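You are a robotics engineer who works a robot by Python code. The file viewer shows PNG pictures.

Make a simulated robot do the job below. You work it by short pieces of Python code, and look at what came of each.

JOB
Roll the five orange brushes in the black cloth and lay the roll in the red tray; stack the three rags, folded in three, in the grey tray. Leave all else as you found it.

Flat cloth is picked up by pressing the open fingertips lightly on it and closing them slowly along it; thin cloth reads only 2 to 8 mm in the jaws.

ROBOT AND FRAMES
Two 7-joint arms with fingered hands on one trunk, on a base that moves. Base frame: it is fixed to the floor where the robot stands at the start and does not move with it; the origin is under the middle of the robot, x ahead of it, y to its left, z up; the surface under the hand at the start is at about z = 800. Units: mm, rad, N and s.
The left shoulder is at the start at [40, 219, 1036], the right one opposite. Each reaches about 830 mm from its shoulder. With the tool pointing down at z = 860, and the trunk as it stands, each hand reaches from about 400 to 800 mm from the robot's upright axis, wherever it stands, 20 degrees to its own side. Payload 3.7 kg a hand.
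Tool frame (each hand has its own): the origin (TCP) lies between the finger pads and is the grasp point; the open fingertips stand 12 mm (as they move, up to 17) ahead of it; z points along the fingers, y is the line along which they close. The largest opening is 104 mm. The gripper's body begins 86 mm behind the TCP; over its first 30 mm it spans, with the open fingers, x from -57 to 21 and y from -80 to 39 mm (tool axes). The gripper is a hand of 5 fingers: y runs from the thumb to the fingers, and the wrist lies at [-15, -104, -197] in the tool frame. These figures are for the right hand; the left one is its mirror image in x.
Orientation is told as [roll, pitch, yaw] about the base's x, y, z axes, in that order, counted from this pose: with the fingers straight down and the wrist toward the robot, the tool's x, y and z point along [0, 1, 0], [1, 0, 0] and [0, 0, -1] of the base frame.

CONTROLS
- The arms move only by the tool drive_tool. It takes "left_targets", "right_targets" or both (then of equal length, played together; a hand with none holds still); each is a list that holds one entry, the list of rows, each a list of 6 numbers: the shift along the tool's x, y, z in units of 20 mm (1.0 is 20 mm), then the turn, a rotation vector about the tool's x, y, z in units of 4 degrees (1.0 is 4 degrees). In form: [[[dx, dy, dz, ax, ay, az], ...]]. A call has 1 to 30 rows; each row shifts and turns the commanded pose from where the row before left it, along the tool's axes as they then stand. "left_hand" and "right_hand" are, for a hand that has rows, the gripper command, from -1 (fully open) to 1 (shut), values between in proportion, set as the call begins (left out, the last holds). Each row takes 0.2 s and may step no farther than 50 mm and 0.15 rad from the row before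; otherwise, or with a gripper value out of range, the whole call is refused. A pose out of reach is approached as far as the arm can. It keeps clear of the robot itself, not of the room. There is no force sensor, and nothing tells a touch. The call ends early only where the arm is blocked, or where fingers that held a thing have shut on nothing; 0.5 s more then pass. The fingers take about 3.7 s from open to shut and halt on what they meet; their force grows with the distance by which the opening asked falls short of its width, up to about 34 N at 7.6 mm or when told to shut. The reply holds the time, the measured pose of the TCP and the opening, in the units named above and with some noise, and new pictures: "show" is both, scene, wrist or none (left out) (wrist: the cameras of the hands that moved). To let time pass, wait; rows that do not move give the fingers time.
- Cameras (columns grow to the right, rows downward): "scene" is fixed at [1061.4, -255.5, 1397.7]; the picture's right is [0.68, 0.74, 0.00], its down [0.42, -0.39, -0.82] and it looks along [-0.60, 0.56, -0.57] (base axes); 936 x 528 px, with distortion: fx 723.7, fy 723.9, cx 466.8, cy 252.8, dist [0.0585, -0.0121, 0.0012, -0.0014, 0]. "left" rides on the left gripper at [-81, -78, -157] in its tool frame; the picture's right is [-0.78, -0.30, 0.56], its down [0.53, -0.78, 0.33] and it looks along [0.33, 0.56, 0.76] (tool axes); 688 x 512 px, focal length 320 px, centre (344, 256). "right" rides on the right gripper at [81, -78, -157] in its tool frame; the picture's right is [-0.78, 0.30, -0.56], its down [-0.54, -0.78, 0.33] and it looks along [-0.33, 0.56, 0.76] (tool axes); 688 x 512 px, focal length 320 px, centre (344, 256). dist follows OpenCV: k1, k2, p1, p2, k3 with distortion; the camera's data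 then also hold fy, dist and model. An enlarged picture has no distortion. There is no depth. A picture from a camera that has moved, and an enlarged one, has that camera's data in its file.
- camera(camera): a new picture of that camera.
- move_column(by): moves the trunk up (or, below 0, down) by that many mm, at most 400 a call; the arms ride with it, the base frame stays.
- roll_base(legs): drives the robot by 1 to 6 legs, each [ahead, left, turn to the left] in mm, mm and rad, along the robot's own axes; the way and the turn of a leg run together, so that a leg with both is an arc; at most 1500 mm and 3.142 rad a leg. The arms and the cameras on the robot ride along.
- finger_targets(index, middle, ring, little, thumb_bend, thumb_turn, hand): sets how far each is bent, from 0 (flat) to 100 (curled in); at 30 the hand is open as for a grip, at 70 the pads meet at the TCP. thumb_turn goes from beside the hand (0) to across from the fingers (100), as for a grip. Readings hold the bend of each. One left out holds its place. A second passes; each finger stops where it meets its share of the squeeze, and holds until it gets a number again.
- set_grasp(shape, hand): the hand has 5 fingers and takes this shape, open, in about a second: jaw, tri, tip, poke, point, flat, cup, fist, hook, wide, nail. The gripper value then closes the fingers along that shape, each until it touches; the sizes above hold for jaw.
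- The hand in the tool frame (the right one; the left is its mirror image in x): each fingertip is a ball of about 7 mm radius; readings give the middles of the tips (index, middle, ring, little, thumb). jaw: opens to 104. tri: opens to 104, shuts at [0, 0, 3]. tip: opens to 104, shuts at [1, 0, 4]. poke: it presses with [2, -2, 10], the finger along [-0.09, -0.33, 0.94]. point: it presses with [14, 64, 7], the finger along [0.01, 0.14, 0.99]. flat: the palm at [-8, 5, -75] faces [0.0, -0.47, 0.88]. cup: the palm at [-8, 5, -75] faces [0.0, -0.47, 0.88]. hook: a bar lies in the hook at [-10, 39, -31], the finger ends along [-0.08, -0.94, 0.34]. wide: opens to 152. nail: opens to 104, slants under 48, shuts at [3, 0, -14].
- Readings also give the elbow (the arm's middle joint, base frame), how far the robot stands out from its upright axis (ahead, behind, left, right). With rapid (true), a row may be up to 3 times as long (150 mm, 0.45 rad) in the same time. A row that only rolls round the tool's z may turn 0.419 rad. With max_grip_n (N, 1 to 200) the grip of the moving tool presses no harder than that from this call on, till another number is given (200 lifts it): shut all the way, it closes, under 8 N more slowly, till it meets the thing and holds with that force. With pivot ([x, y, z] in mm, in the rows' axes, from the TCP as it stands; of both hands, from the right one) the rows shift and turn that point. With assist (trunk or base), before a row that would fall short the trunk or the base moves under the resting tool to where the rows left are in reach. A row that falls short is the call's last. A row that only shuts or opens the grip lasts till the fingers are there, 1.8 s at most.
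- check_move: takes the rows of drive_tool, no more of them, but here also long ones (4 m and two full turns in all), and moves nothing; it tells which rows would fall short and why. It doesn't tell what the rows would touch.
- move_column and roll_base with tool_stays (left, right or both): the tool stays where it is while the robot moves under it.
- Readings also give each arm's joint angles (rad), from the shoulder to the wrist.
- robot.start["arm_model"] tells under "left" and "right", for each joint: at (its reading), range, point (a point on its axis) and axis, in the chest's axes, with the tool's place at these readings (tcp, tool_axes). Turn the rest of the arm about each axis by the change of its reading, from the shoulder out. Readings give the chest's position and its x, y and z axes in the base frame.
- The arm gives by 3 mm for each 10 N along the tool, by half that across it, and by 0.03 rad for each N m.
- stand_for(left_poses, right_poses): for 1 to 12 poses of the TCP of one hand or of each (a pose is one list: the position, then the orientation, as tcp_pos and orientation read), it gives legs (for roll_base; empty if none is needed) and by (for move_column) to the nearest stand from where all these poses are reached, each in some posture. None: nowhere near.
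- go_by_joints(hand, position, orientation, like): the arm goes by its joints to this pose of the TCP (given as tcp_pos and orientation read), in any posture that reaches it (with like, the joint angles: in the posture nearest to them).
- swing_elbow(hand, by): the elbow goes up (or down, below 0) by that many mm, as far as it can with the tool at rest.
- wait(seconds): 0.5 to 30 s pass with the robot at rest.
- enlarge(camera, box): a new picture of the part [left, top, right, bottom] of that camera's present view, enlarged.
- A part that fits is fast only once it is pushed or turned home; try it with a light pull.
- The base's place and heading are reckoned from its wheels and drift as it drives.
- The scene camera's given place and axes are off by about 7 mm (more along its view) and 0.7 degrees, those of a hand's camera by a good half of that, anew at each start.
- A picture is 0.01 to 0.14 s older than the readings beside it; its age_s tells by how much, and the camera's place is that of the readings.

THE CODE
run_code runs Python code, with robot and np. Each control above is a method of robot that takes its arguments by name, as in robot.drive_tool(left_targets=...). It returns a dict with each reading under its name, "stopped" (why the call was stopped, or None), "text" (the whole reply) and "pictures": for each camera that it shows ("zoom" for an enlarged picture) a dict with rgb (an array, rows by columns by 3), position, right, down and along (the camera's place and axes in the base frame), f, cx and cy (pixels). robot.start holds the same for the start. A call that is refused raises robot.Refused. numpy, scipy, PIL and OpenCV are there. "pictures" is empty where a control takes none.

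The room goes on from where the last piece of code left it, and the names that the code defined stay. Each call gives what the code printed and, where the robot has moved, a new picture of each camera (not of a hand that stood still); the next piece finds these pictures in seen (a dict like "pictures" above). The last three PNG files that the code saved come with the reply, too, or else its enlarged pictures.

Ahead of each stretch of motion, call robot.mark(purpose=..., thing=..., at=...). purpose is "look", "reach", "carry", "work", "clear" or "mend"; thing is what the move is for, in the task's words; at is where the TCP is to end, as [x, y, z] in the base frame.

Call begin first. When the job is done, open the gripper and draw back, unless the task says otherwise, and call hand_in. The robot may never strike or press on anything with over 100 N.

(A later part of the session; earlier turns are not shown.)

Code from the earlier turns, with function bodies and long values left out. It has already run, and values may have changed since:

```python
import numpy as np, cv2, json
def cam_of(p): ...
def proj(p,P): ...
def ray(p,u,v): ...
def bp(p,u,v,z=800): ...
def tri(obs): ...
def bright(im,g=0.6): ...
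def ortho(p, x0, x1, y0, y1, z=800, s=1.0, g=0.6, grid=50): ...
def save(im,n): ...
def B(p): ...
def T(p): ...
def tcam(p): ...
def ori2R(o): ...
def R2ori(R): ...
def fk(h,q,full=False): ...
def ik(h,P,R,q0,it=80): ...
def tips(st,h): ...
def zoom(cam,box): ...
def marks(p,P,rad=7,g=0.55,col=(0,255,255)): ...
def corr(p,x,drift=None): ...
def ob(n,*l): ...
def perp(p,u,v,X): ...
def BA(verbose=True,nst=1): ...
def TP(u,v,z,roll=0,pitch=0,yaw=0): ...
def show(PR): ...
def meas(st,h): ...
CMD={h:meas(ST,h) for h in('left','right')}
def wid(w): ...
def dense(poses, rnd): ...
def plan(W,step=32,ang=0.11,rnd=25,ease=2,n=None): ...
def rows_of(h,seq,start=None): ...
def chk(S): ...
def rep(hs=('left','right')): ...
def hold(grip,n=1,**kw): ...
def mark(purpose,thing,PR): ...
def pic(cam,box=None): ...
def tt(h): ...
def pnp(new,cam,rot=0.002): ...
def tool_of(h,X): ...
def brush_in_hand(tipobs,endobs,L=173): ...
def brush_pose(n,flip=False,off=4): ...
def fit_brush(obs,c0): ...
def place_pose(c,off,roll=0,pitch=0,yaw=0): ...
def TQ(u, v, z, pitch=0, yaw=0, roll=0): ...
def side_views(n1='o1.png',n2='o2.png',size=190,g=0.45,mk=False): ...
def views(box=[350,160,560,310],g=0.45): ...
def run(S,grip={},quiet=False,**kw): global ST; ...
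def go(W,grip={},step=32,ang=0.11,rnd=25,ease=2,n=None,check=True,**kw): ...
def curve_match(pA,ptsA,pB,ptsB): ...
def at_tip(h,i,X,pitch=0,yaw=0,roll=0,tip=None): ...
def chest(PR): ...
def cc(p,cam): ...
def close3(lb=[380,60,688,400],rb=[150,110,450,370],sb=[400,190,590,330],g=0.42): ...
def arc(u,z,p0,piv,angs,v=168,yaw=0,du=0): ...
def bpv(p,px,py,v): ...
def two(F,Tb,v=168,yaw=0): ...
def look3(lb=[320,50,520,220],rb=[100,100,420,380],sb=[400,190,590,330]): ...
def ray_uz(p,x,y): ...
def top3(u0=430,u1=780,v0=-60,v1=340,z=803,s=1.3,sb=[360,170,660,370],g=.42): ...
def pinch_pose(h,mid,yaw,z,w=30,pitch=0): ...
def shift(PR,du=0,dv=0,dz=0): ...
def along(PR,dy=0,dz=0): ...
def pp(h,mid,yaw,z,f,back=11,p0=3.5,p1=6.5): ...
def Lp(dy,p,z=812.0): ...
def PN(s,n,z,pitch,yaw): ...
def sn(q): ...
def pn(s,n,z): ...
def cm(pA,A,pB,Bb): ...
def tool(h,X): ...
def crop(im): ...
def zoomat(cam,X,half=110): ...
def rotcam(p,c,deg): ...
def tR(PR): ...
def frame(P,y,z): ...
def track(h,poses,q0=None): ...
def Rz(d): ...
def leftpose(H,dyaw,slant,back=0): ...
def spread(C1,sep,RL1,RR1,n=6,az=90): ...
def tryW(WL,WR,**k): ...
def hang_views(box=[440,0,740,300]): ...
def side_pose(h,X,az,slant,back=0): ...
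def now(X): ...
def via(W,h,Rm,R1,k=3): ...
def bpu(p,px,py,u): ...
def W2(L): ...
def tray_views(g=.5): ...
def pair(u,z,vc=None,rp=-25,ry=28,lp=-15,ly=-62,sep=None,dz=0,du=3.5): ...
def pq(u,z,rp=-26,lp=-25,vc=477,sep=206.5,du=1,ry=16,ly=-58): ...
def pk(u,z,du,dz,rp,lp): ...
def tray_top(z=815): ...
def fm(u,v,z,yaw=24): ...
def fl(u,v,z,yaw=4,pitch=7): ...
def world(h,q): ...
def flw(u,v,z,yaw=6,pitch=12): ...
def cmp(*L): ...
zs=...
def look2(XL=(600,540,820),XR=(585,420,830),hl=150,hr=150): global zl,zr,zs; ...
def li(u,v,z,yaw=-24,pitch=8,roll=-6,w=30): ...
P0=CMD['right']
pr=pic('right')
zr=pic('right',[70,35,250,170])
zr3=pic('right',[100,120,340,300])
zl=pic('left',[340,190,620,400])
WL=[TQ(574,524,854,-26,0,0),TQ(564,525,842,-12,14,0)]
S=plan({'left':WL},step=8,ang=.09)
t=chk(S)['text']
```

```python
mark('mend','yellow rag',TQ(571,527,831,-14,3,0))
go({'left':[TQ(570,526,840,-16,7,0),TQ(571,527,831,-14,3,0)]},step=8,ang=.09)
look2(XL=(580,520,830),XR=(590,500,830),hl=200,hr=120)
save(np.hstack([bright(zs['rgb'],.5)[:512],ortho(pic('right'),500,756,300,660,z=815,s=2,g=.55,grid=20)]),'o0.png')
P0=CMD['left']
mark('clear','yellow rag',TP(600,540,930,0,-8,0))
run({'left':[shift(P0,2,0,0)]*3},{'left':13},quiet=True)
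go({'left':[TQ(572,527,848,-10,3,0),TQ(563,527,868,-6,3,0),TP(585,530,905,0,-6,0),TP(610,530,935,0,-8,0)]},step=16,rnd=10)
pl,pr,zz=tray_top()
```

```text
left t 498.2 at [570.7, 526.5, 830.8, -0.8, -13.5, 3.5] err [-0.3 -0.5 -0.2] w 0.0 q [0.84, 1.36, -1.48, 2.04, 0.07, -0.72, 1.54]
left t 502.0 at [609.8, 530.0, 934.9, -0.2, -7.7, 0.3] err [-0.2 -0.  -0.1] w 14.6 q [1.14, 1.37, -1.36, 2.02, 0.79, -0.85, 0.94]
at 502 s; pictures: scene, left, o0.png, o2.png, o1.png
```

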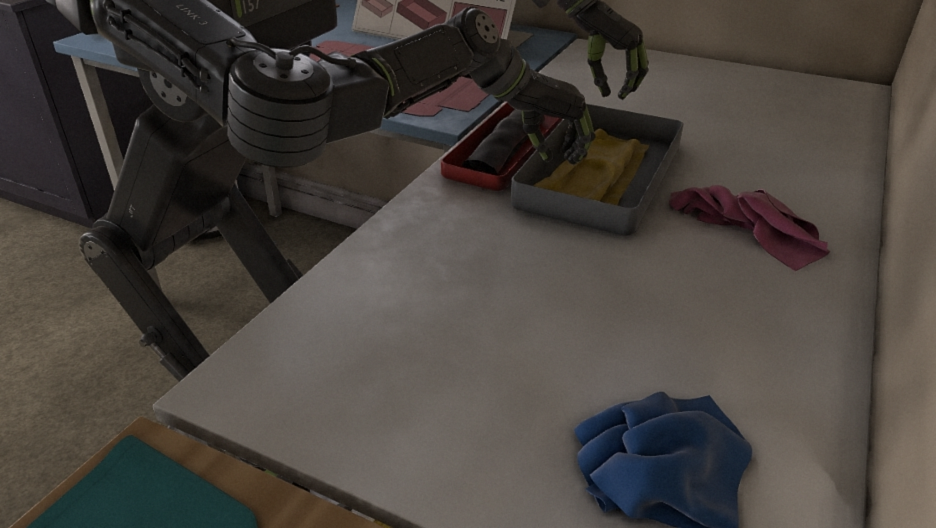

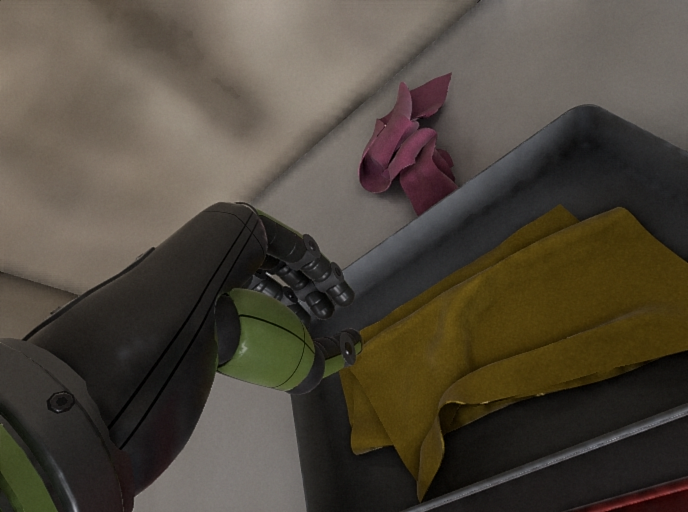

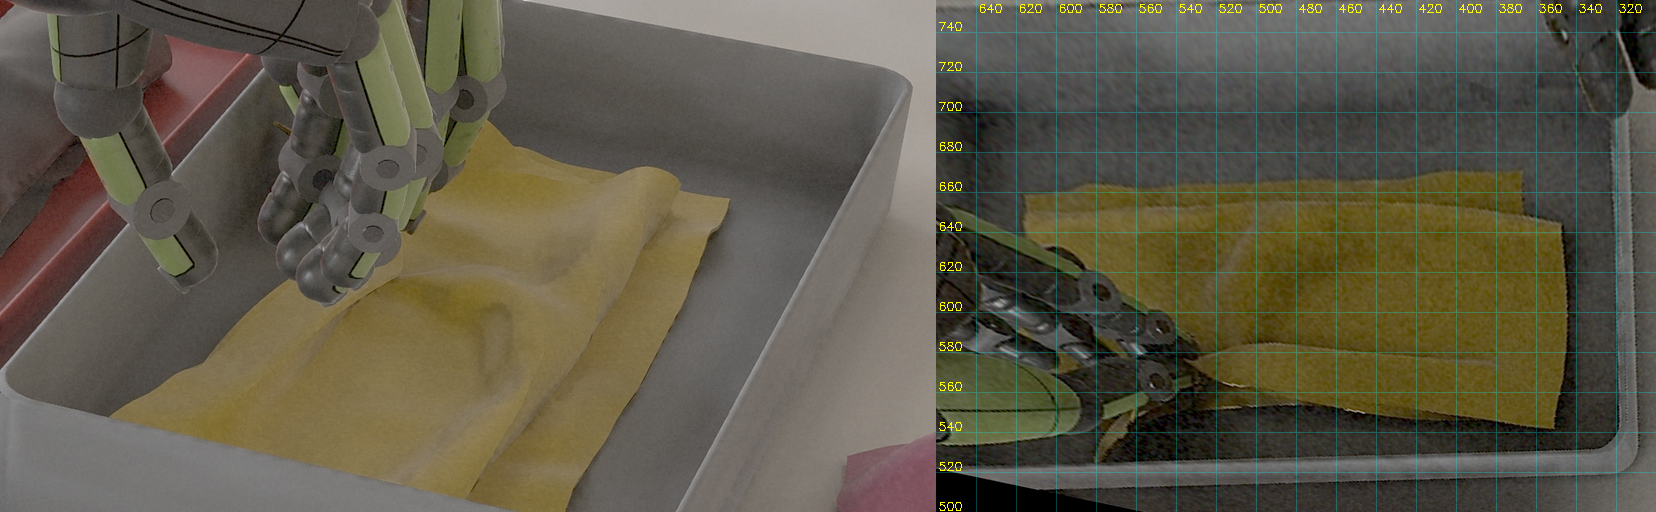

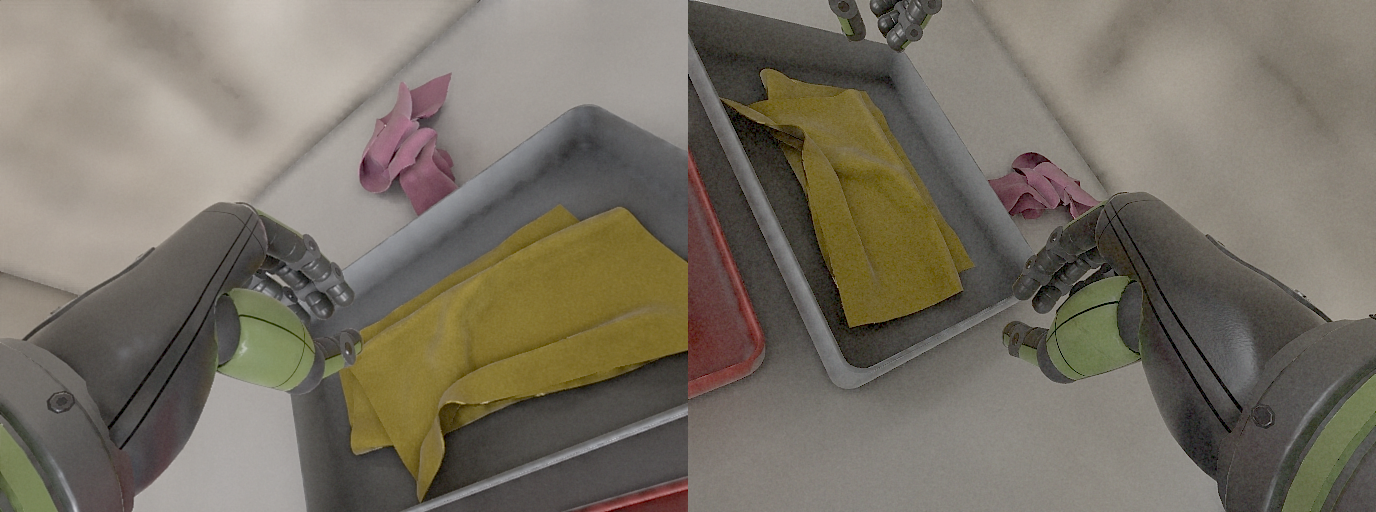

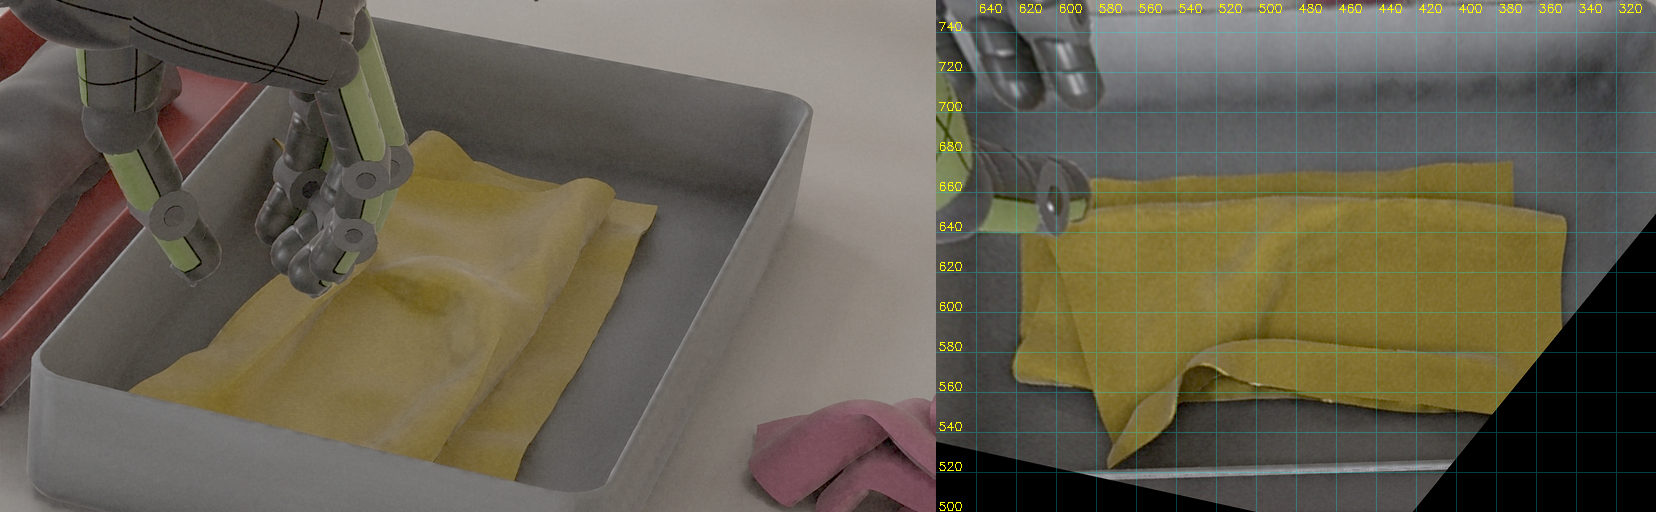

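```python
zl=pic('left',[340,362,540,512]);zr=pic('right',[15,60,165,172])
save(np.hstack([bright(zl['rgb'],.45),bright(zr['rgb'],.45)]),'o2.png')
print(tri([(pl,421,501),(pr,722-688,99)]))
```

```text
(array([522.59250161, 565.71023843, 829.0280691 ]), [1.0, 1.0])
at 502 s; pictures: o2.png
```

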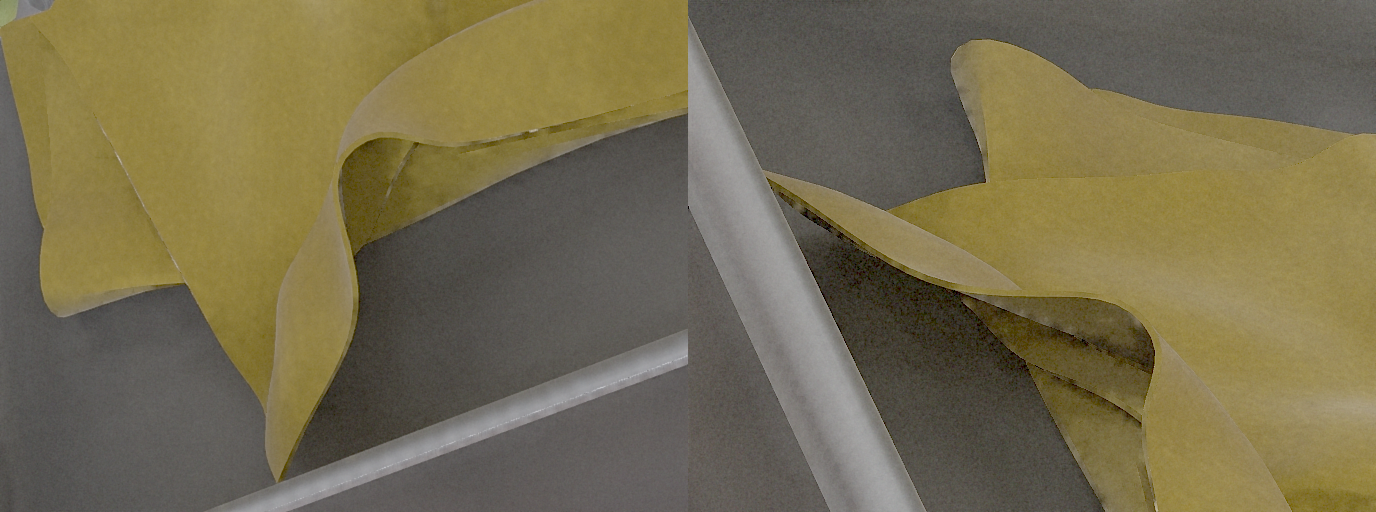

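```python
E=curve_match(zl,[(283,478),(320,400),(352,335),(357,290),(343,225),(338,175),(360,142),(390,135),(440,147),(530,130)],zr,[(78,178),(130,215),(200,260),(260,285),(330,292),(400,296),(440,308),(462,335),(466,370),(456,420),(458,480),(470,510)])
print(curve_match(zl,[(268,420),(275,330),(290,265),(320,215)],zr,[(78,170),(140,183),(210,212),(280,250),(335,288)]))
```

```text
[521.5 565.  829.4] [0.6, 0.6]
[530.7 552.6 828.5] [0.0, 0.0]
[538.4 540.1 831.9] [0.1, 0.1]
[544.8 534.5 835.3] [0.0, 0.0]
[555.6 531.5 837.6] [0.0, 0.0]
[564.2 528.4 838.2] [0.0, 0.0]
[566.8 521.2 838.8] [1.2, 1.2]
[563.8 512.4 847.2] [1.3, 1.3]
[557.  500.8 860.3] [0.0, 0.0]
[550.6 482.  877.7] [0.0, 0.0]
[530.3 564.3 829.9] [0.0, 0.0]
[544.9 558.9 824.7] [0.0, 0.0]
[555.9 553.4 818.2] [0.1, 0.1]
[555.5 537.7 832.8] [4.3, 4.3]
[[530.30804774 564.32393162 829.90839794]
 [544.8572012  558.90912537 824.67555981]
 [555.9131918  553.40426519 818.16438977]
 [555.53950053 537.67247581 832.83096663]]
at 502 s; pictures: none, as the robot has not moved
```

```python
PA=TQ(548,541,831,15,36,0)
WL=[TQ(570,540,885,6,24,0),TQ(550,541,856,14,35,0),PA]
S=plan({'left':WL},step=18,ang=.11,rnd=10);t=chk(S)['text'];print(t[:100],track('left',S['left']))
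if t.startswith('every'):
    mark('mend','yellow rag',PA)
    run(S,{'left':22});print(tt('left').round(1))
    look2(XL=(548,541,830),XR=(550,540,830),hl=110,hr=70)
```

```text
every row is in reach
left fingertips at the last pose, as now bent (base frame): [[341.0, 703.0, 82 (array([ 1.05493637,  1.13848785, -1.43834443,  1.88638688,  0.79698219,
       -1.40360396,  1.45234334]), np.float64(0.0007017743439540482), np.float64(0.4856978647277441))
left t 504.5 at [547.8, 540.3, 831.2, 8.8, 12.5, 37.0] err [-0.2 -0.7  0.2] w 22.0 q [1.08, 1.14, -1.47, 1.89, 0.81, -1.4, 1.46]
[[564.9 545.7 822.9]
 [554.9 559.9 825.2]
 [547.3 574.2 830.7]
 [542.9 588.  844.4]
 [533.  529.7 832.8]]
at 504 s; pictures: scene, left, o2.png, o1.png
```

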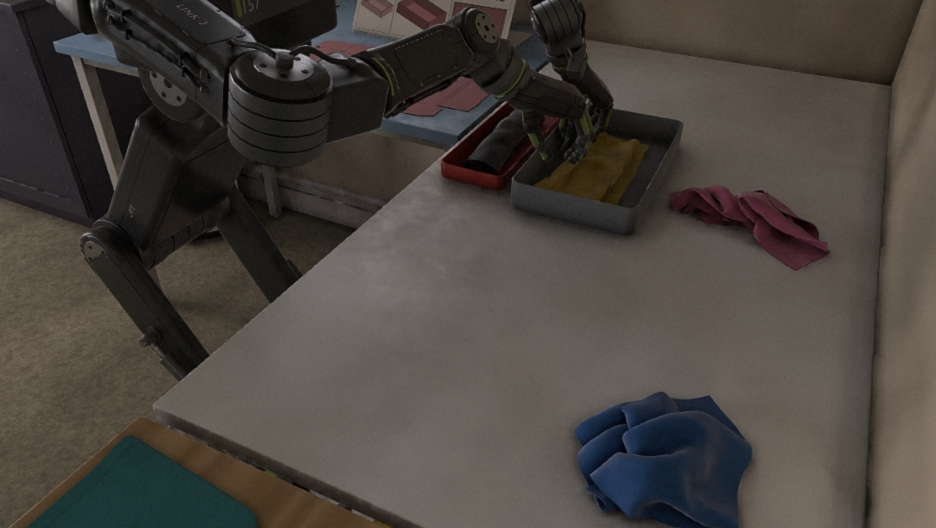

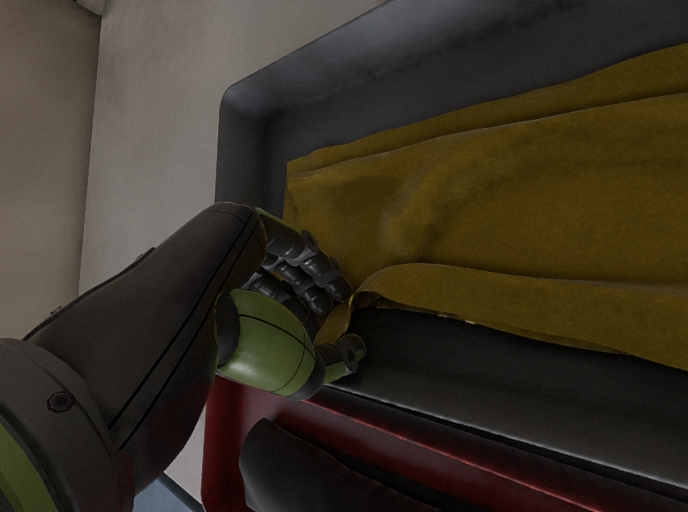

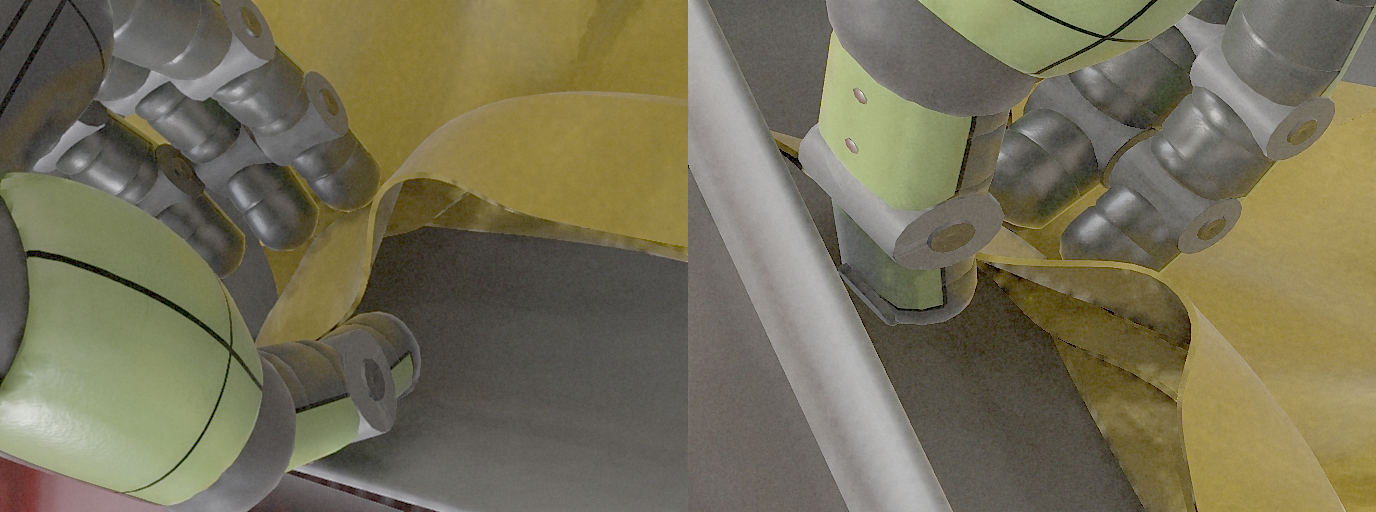

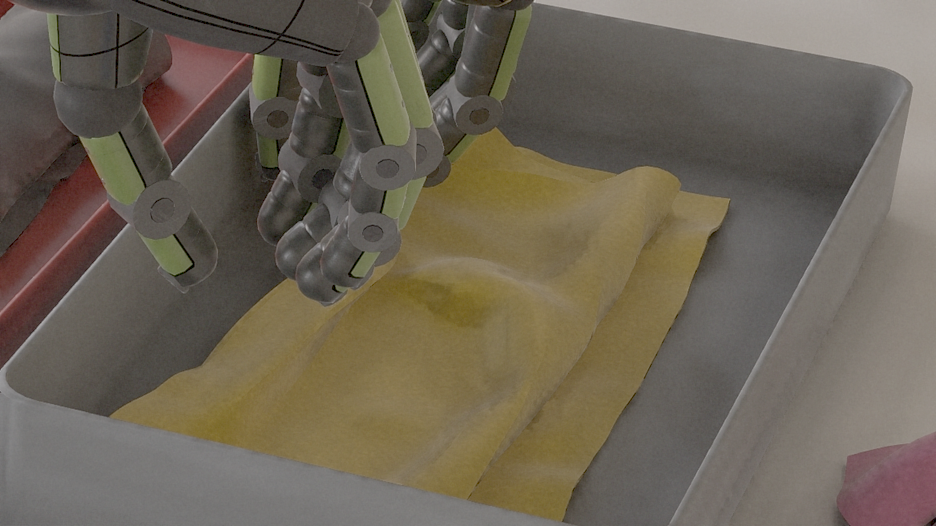

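```python
PA=TQ(549,541,828,13,36,0)
mark('mend','yellow rag',TQ(578,574,850,-8,4,0))
run({'left':[PA]*6},{'left':0},max_grip_n=20)
go({'left':[TQ(558,548,844,6,28,0),TQ(578,574,850,-8,4,0)]},step=9,ang=.11)
look2(XL=(580,560,830),XR=(590,540,830),hl=220,hr=120)
save(np.hstack([bright(zs['rgb'],.5)[:512],ortho(pic('right'),500,756,300,660,z=815,s=2,g=.55,grid=20)]),'o1.png')
```

```text
left t 506.2 at [548.9, 540.3, 828.4, 7.9, 10.6, 36.8] err [-0.1 -0.7  0.4] w 0.0 q [1.07, 1.15, -1.47, 1.91, 0.76, -1.38, 1.5]
left t 508.3 at [577.3, 574.3, 850.3, -0.7, -7.9, 4.5] err [-0.7  0.3  0.3] w 0.0 q [0.96, 1.43, -1.48, 1.95, 0.47, -0.63, 1.22]
at 508 s; pictures: scene, left, o2.png, o1.png
```

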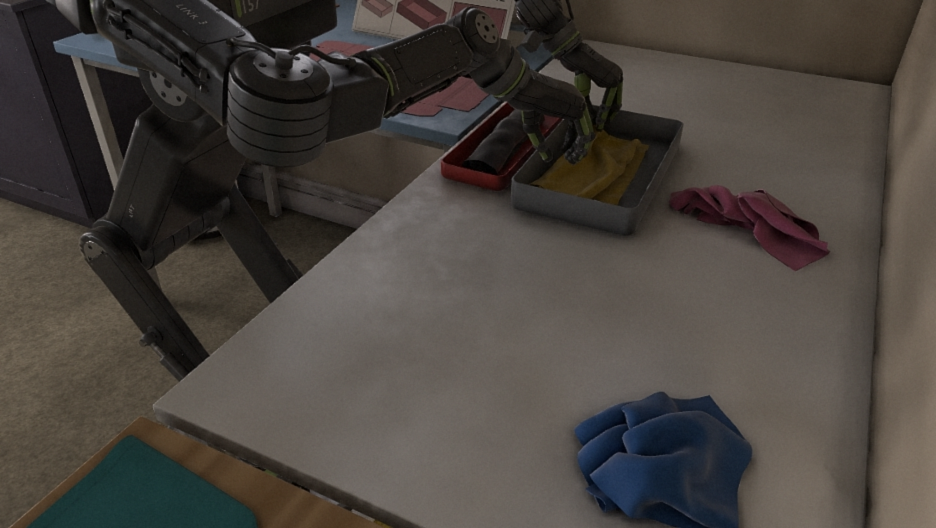

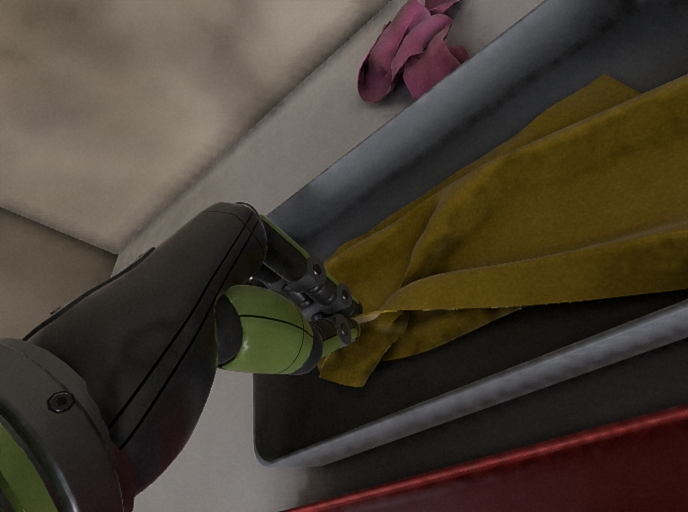

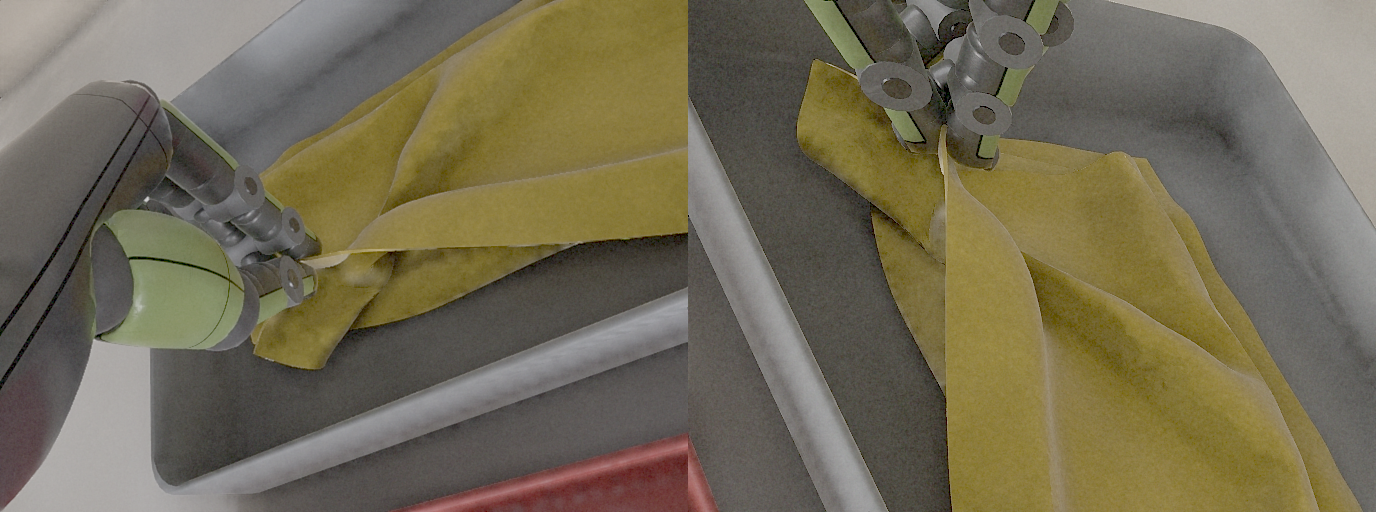

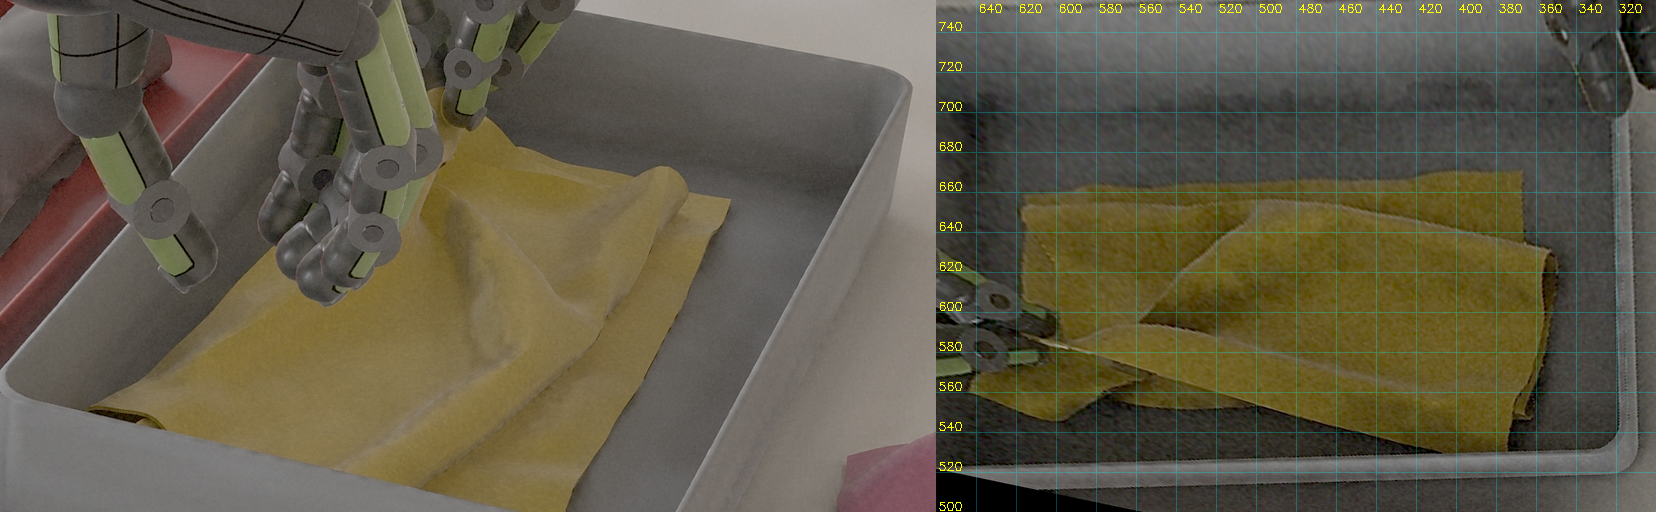

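```python
print(tri([(zl,255,350),(zr,127,60)]))
PA=TQ(612,552,866,-14,12,0)
mark('mend','yellow rag',PA)
go({'left':[TQ(590,560,860,-10,10,0),PA]},step=9,ang=.11)
look2(XL=(590,540,830),XR=(590,500,830),hl=260,hr=150)
save(np.hstack([bright(zs['rgb'],.5)[:512],ortho(pic('right'),500,756,300,660,z=815,s=2,g=.55,grid=20)]),'o1.png')
```

```text
(array([549.69741056, 594.54114395, 850.08407339]), [0.4, 0.4])
left t 510.1 at [611.0, 551.6, 866.1, -3.0, -13.2, 12.6] err [-1.  -0.4  0.1] w 0.0 q [0.94, 1.33, -1.41, 1.96, 0.3, -0.8, 1.47]
at 510 s; pictures: scene, left, o2.png, o1.png
```

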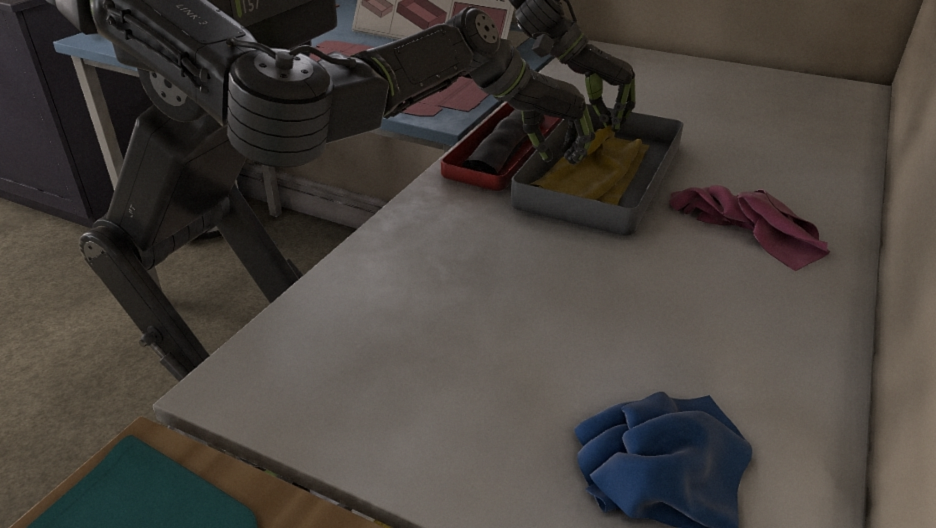

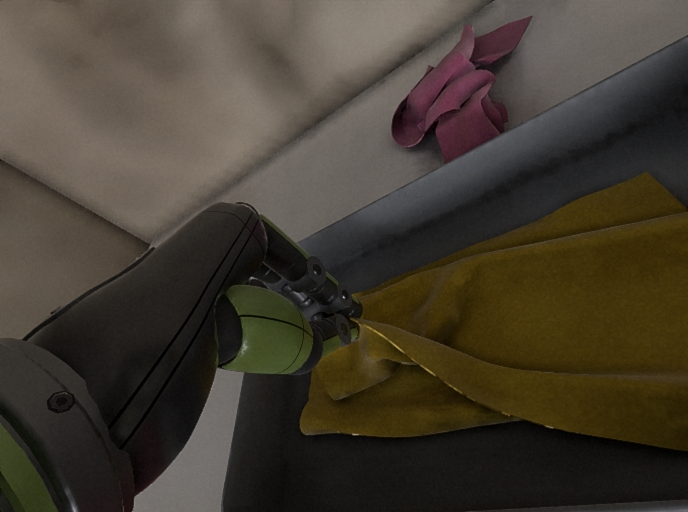

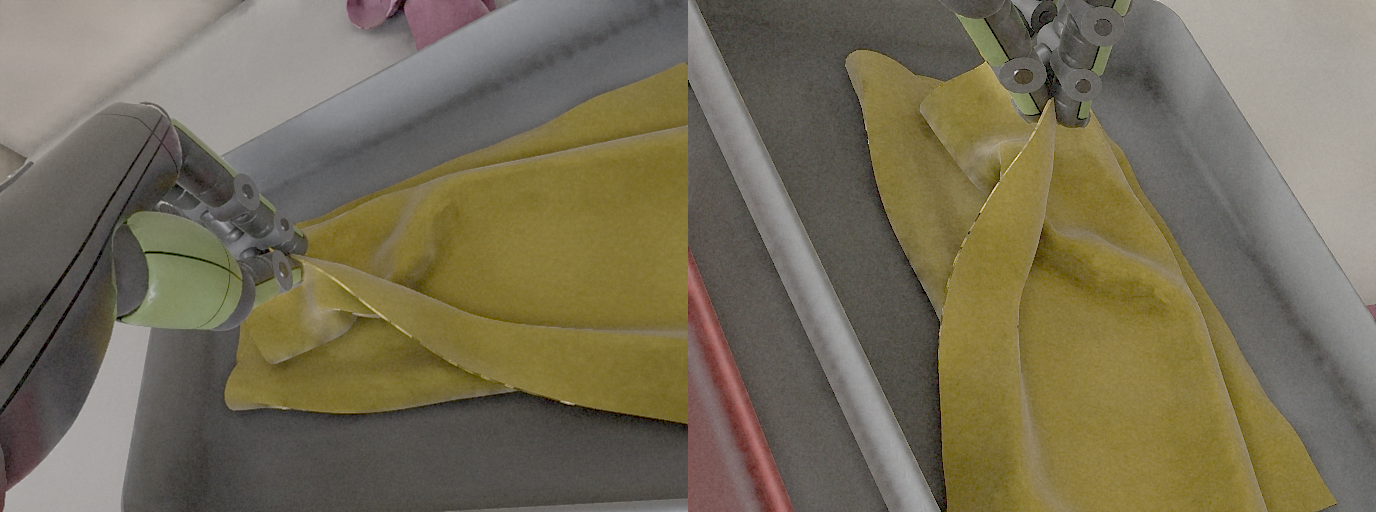

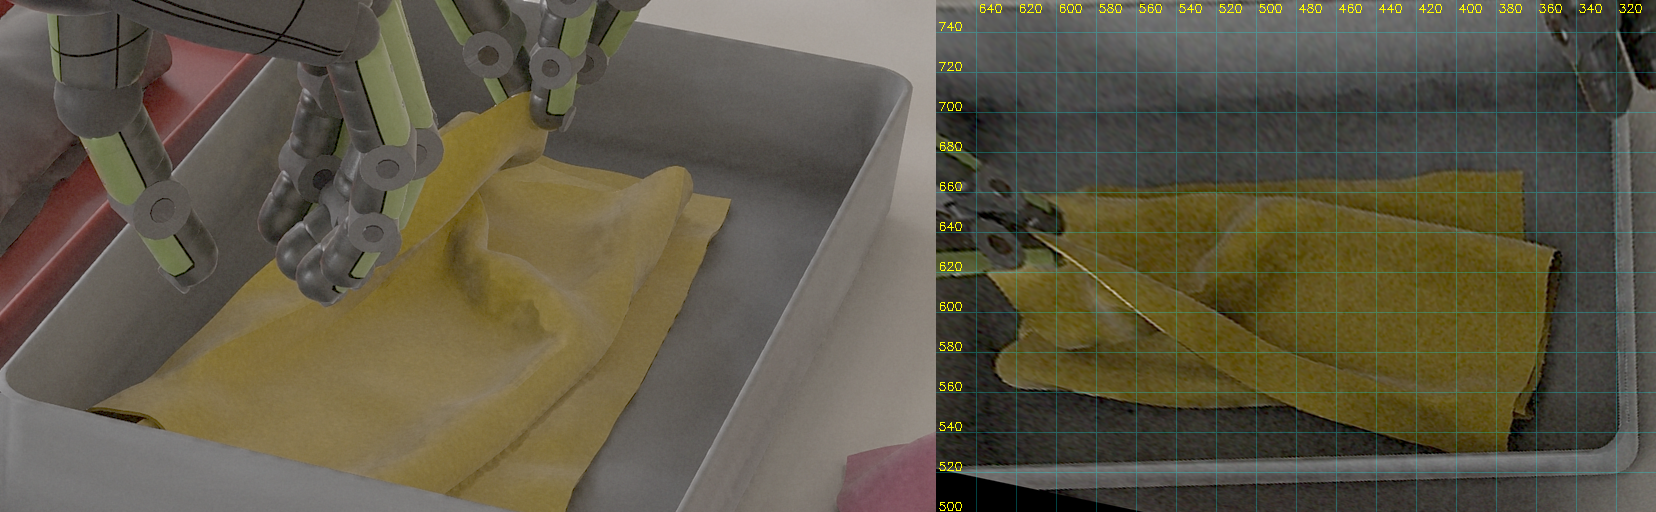

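```python
WL=[TP(615,535,980,0,-20,6),TP(620,500,1190,0,-38,-5),TP(628,400,1245,0,-42,-15),TP(632,280,1232,0,-42,-25)]
RW=side_pose('right',(610,90,1000),65,28)
WR=[TP(598,240,945,12,-12,38),TP(600,170,970,28,-14,34),TP(605,120,990,45,-15,30),RW]
print(show(RW))
S,t=tryW(WL,WR,step=36);print(t,len(S['left']),track('left',S['left']),track('right',S['right']))
if t.startswith('every'):
    mark('mend','yellow rag',WL[-1])
    run(S,{'right':40})
```

```text
[610.0, 90.0, 1000.0, 62.0, 0.0, -25.0]
every row is in reach 24 (array([ 1.51743636,  0.9320999 , -1.07298047,  2.21755656,  0.74510331,
       -1.04578358,  0.9916019 ]), np.float64(0.0007051196798502345), np.float64(0.26070232984038544)) (array([ 0.33674404,  0.66657062, -0.54195674,  2.23674264, -2.83234   ,
        0.95718531, -1.36481922]), np.float64(0.0007738256677297385), np.float64(0.029999999999999805))
left t 516.1 at [634.5, 280.2, 1231.2, -0.5, -41.7, -24.6] err [ 2.5  0.2 -0.8] w 0.0 q [1.55, 0.94, -1.12, 2.21, 0.75, -1.03, 1.01]
right t 516.1 at [608.7, 89.6, 1001.0, 62.0, -0.1, -25.2] err [-1.3 -0.4  1. ] w 39.4 q [0.38, 0.72, -0.61, 2.25, -2.86, 0.94, -1.27]
at 516 s; pictures: scene, right, left
```

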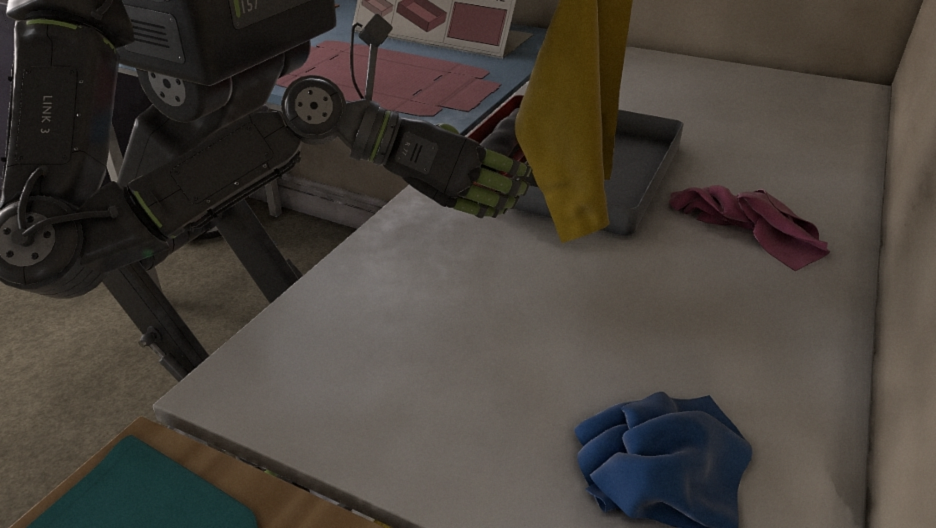

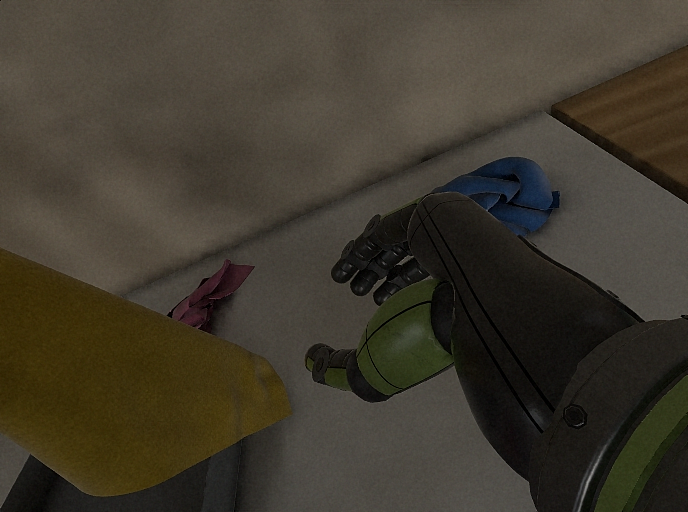

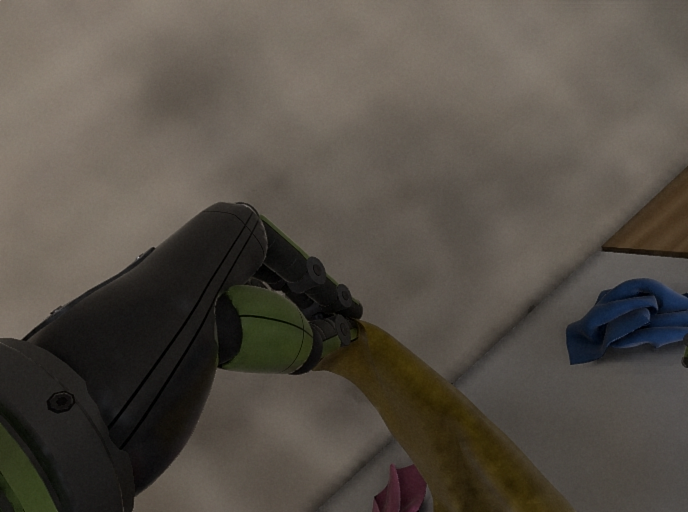

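```python
pl=pic('left');pr=pic('right');ps=pic('scene')
a=pic('scene',[470,0,700,130]);b=pic('scene',[470,120,700,250])
save(np.vstack([bright(a['rgb'],.45),bright(b['rgb'],.45)]),'o1.png');save(np.hstack([bright(pl['rgb'],.5),bright(pr['rgb'],.45)]),'o2.png')
print(tri([(ps,561,242),(pr,291,413)]),tri([(ps,516,130),(pr,95,495)]))
```

```text
(array([639.946334  , 234.14566953, 818.69285688]), [2.9, 2.9]) (array([549.19034198, 270.25511454, 971.19516003]), [14.0, 14.0])
at 520 s; pictures: o1.png, o2.png
```

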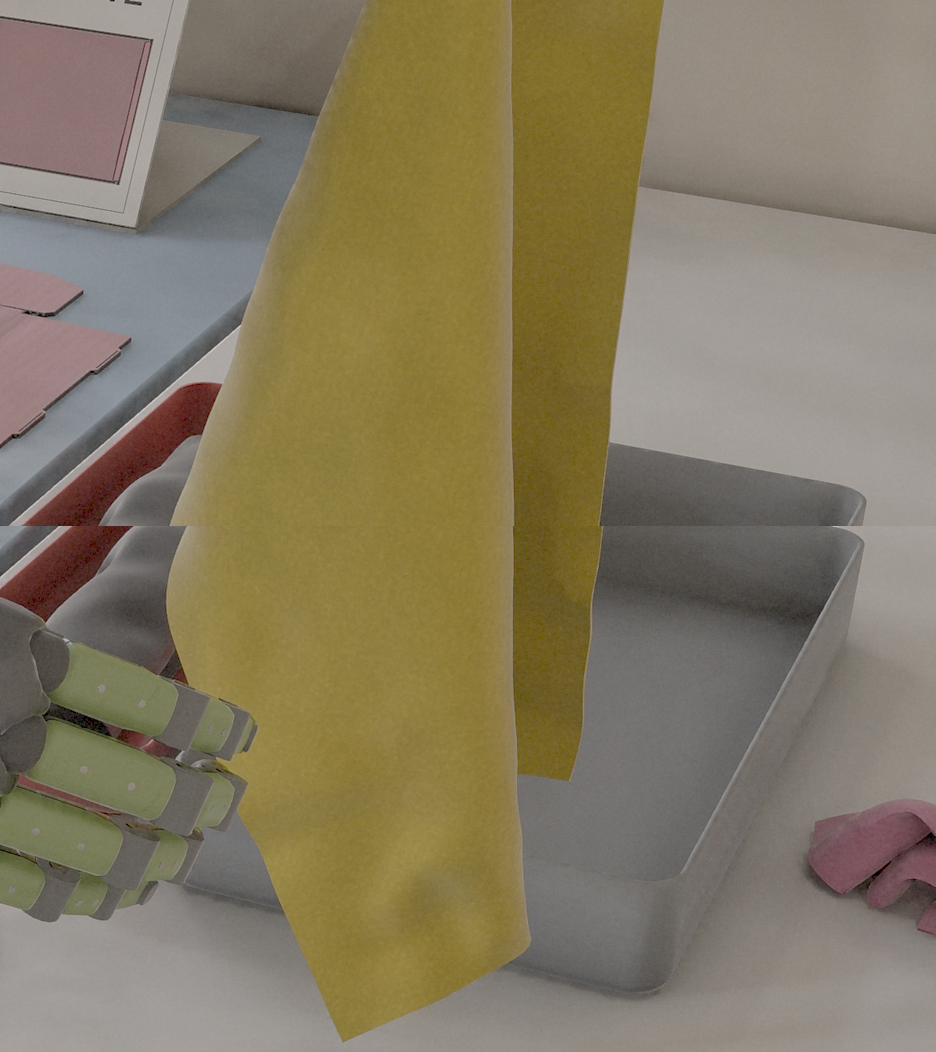

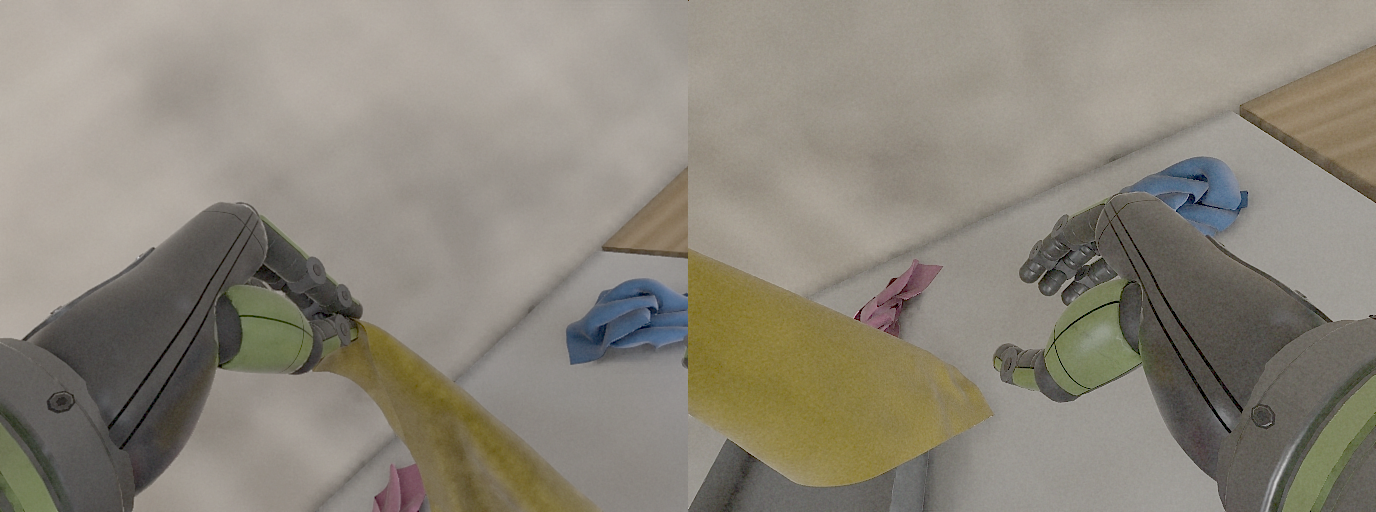

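```python
WL=[TP(660,280,1238,-22,-42,5),TP(690,280,1240,-40,-42,40)]
S=plan({'left':WL},step=30,ang=.11);t=chk(S)['text'];print(t[:100],len(S['left']),track('left',S['left']))
if t.startswith('every'):
    mark('mend','yellow rag',WL[-1])
    run(S)
    robot.wait(seconds=1.5)
def hv(x0=490):
    global pl,pr,ps,a,b
    pl=pic('left');pr=pic('right');ps=pic('scene')
    a=pic('scene',[x0,0,x0+230,130]);b=pic('scene',[x0,130,x0+230,260])
    save(np.vstack([bright(a['rgb'],.45),bright(b['rgb'],.45)]),'o1.png');save(np.hstack([bright(pl['rgb'],.5),bright(pr['rgb'],.45)]),'o2.png')
hv()
```

```text
every row is in reach
left fingertips at the last pose, as now bent (base frame): [[563.0, 496.0, 12 10 (array([ 1.45035526,  0.56647193, -1.15656223,  2.09801532,  0.09675393,
       -1.69735866,  1.72244088]), np.float64(0.0007455672300941382), np.float64(0.29567096153897454))
left t 522.8 at [692.0, 280.0, 1239.3, -40.0, -41.8, 40.3] err [ 2.   0.  -0.7] w 0.0 q [1.46, 0.56, -1.16, 2.09, 0.1, -1.7, 1.72]
at 525 s; pictures: scene, left, o1.png, o2.png
```

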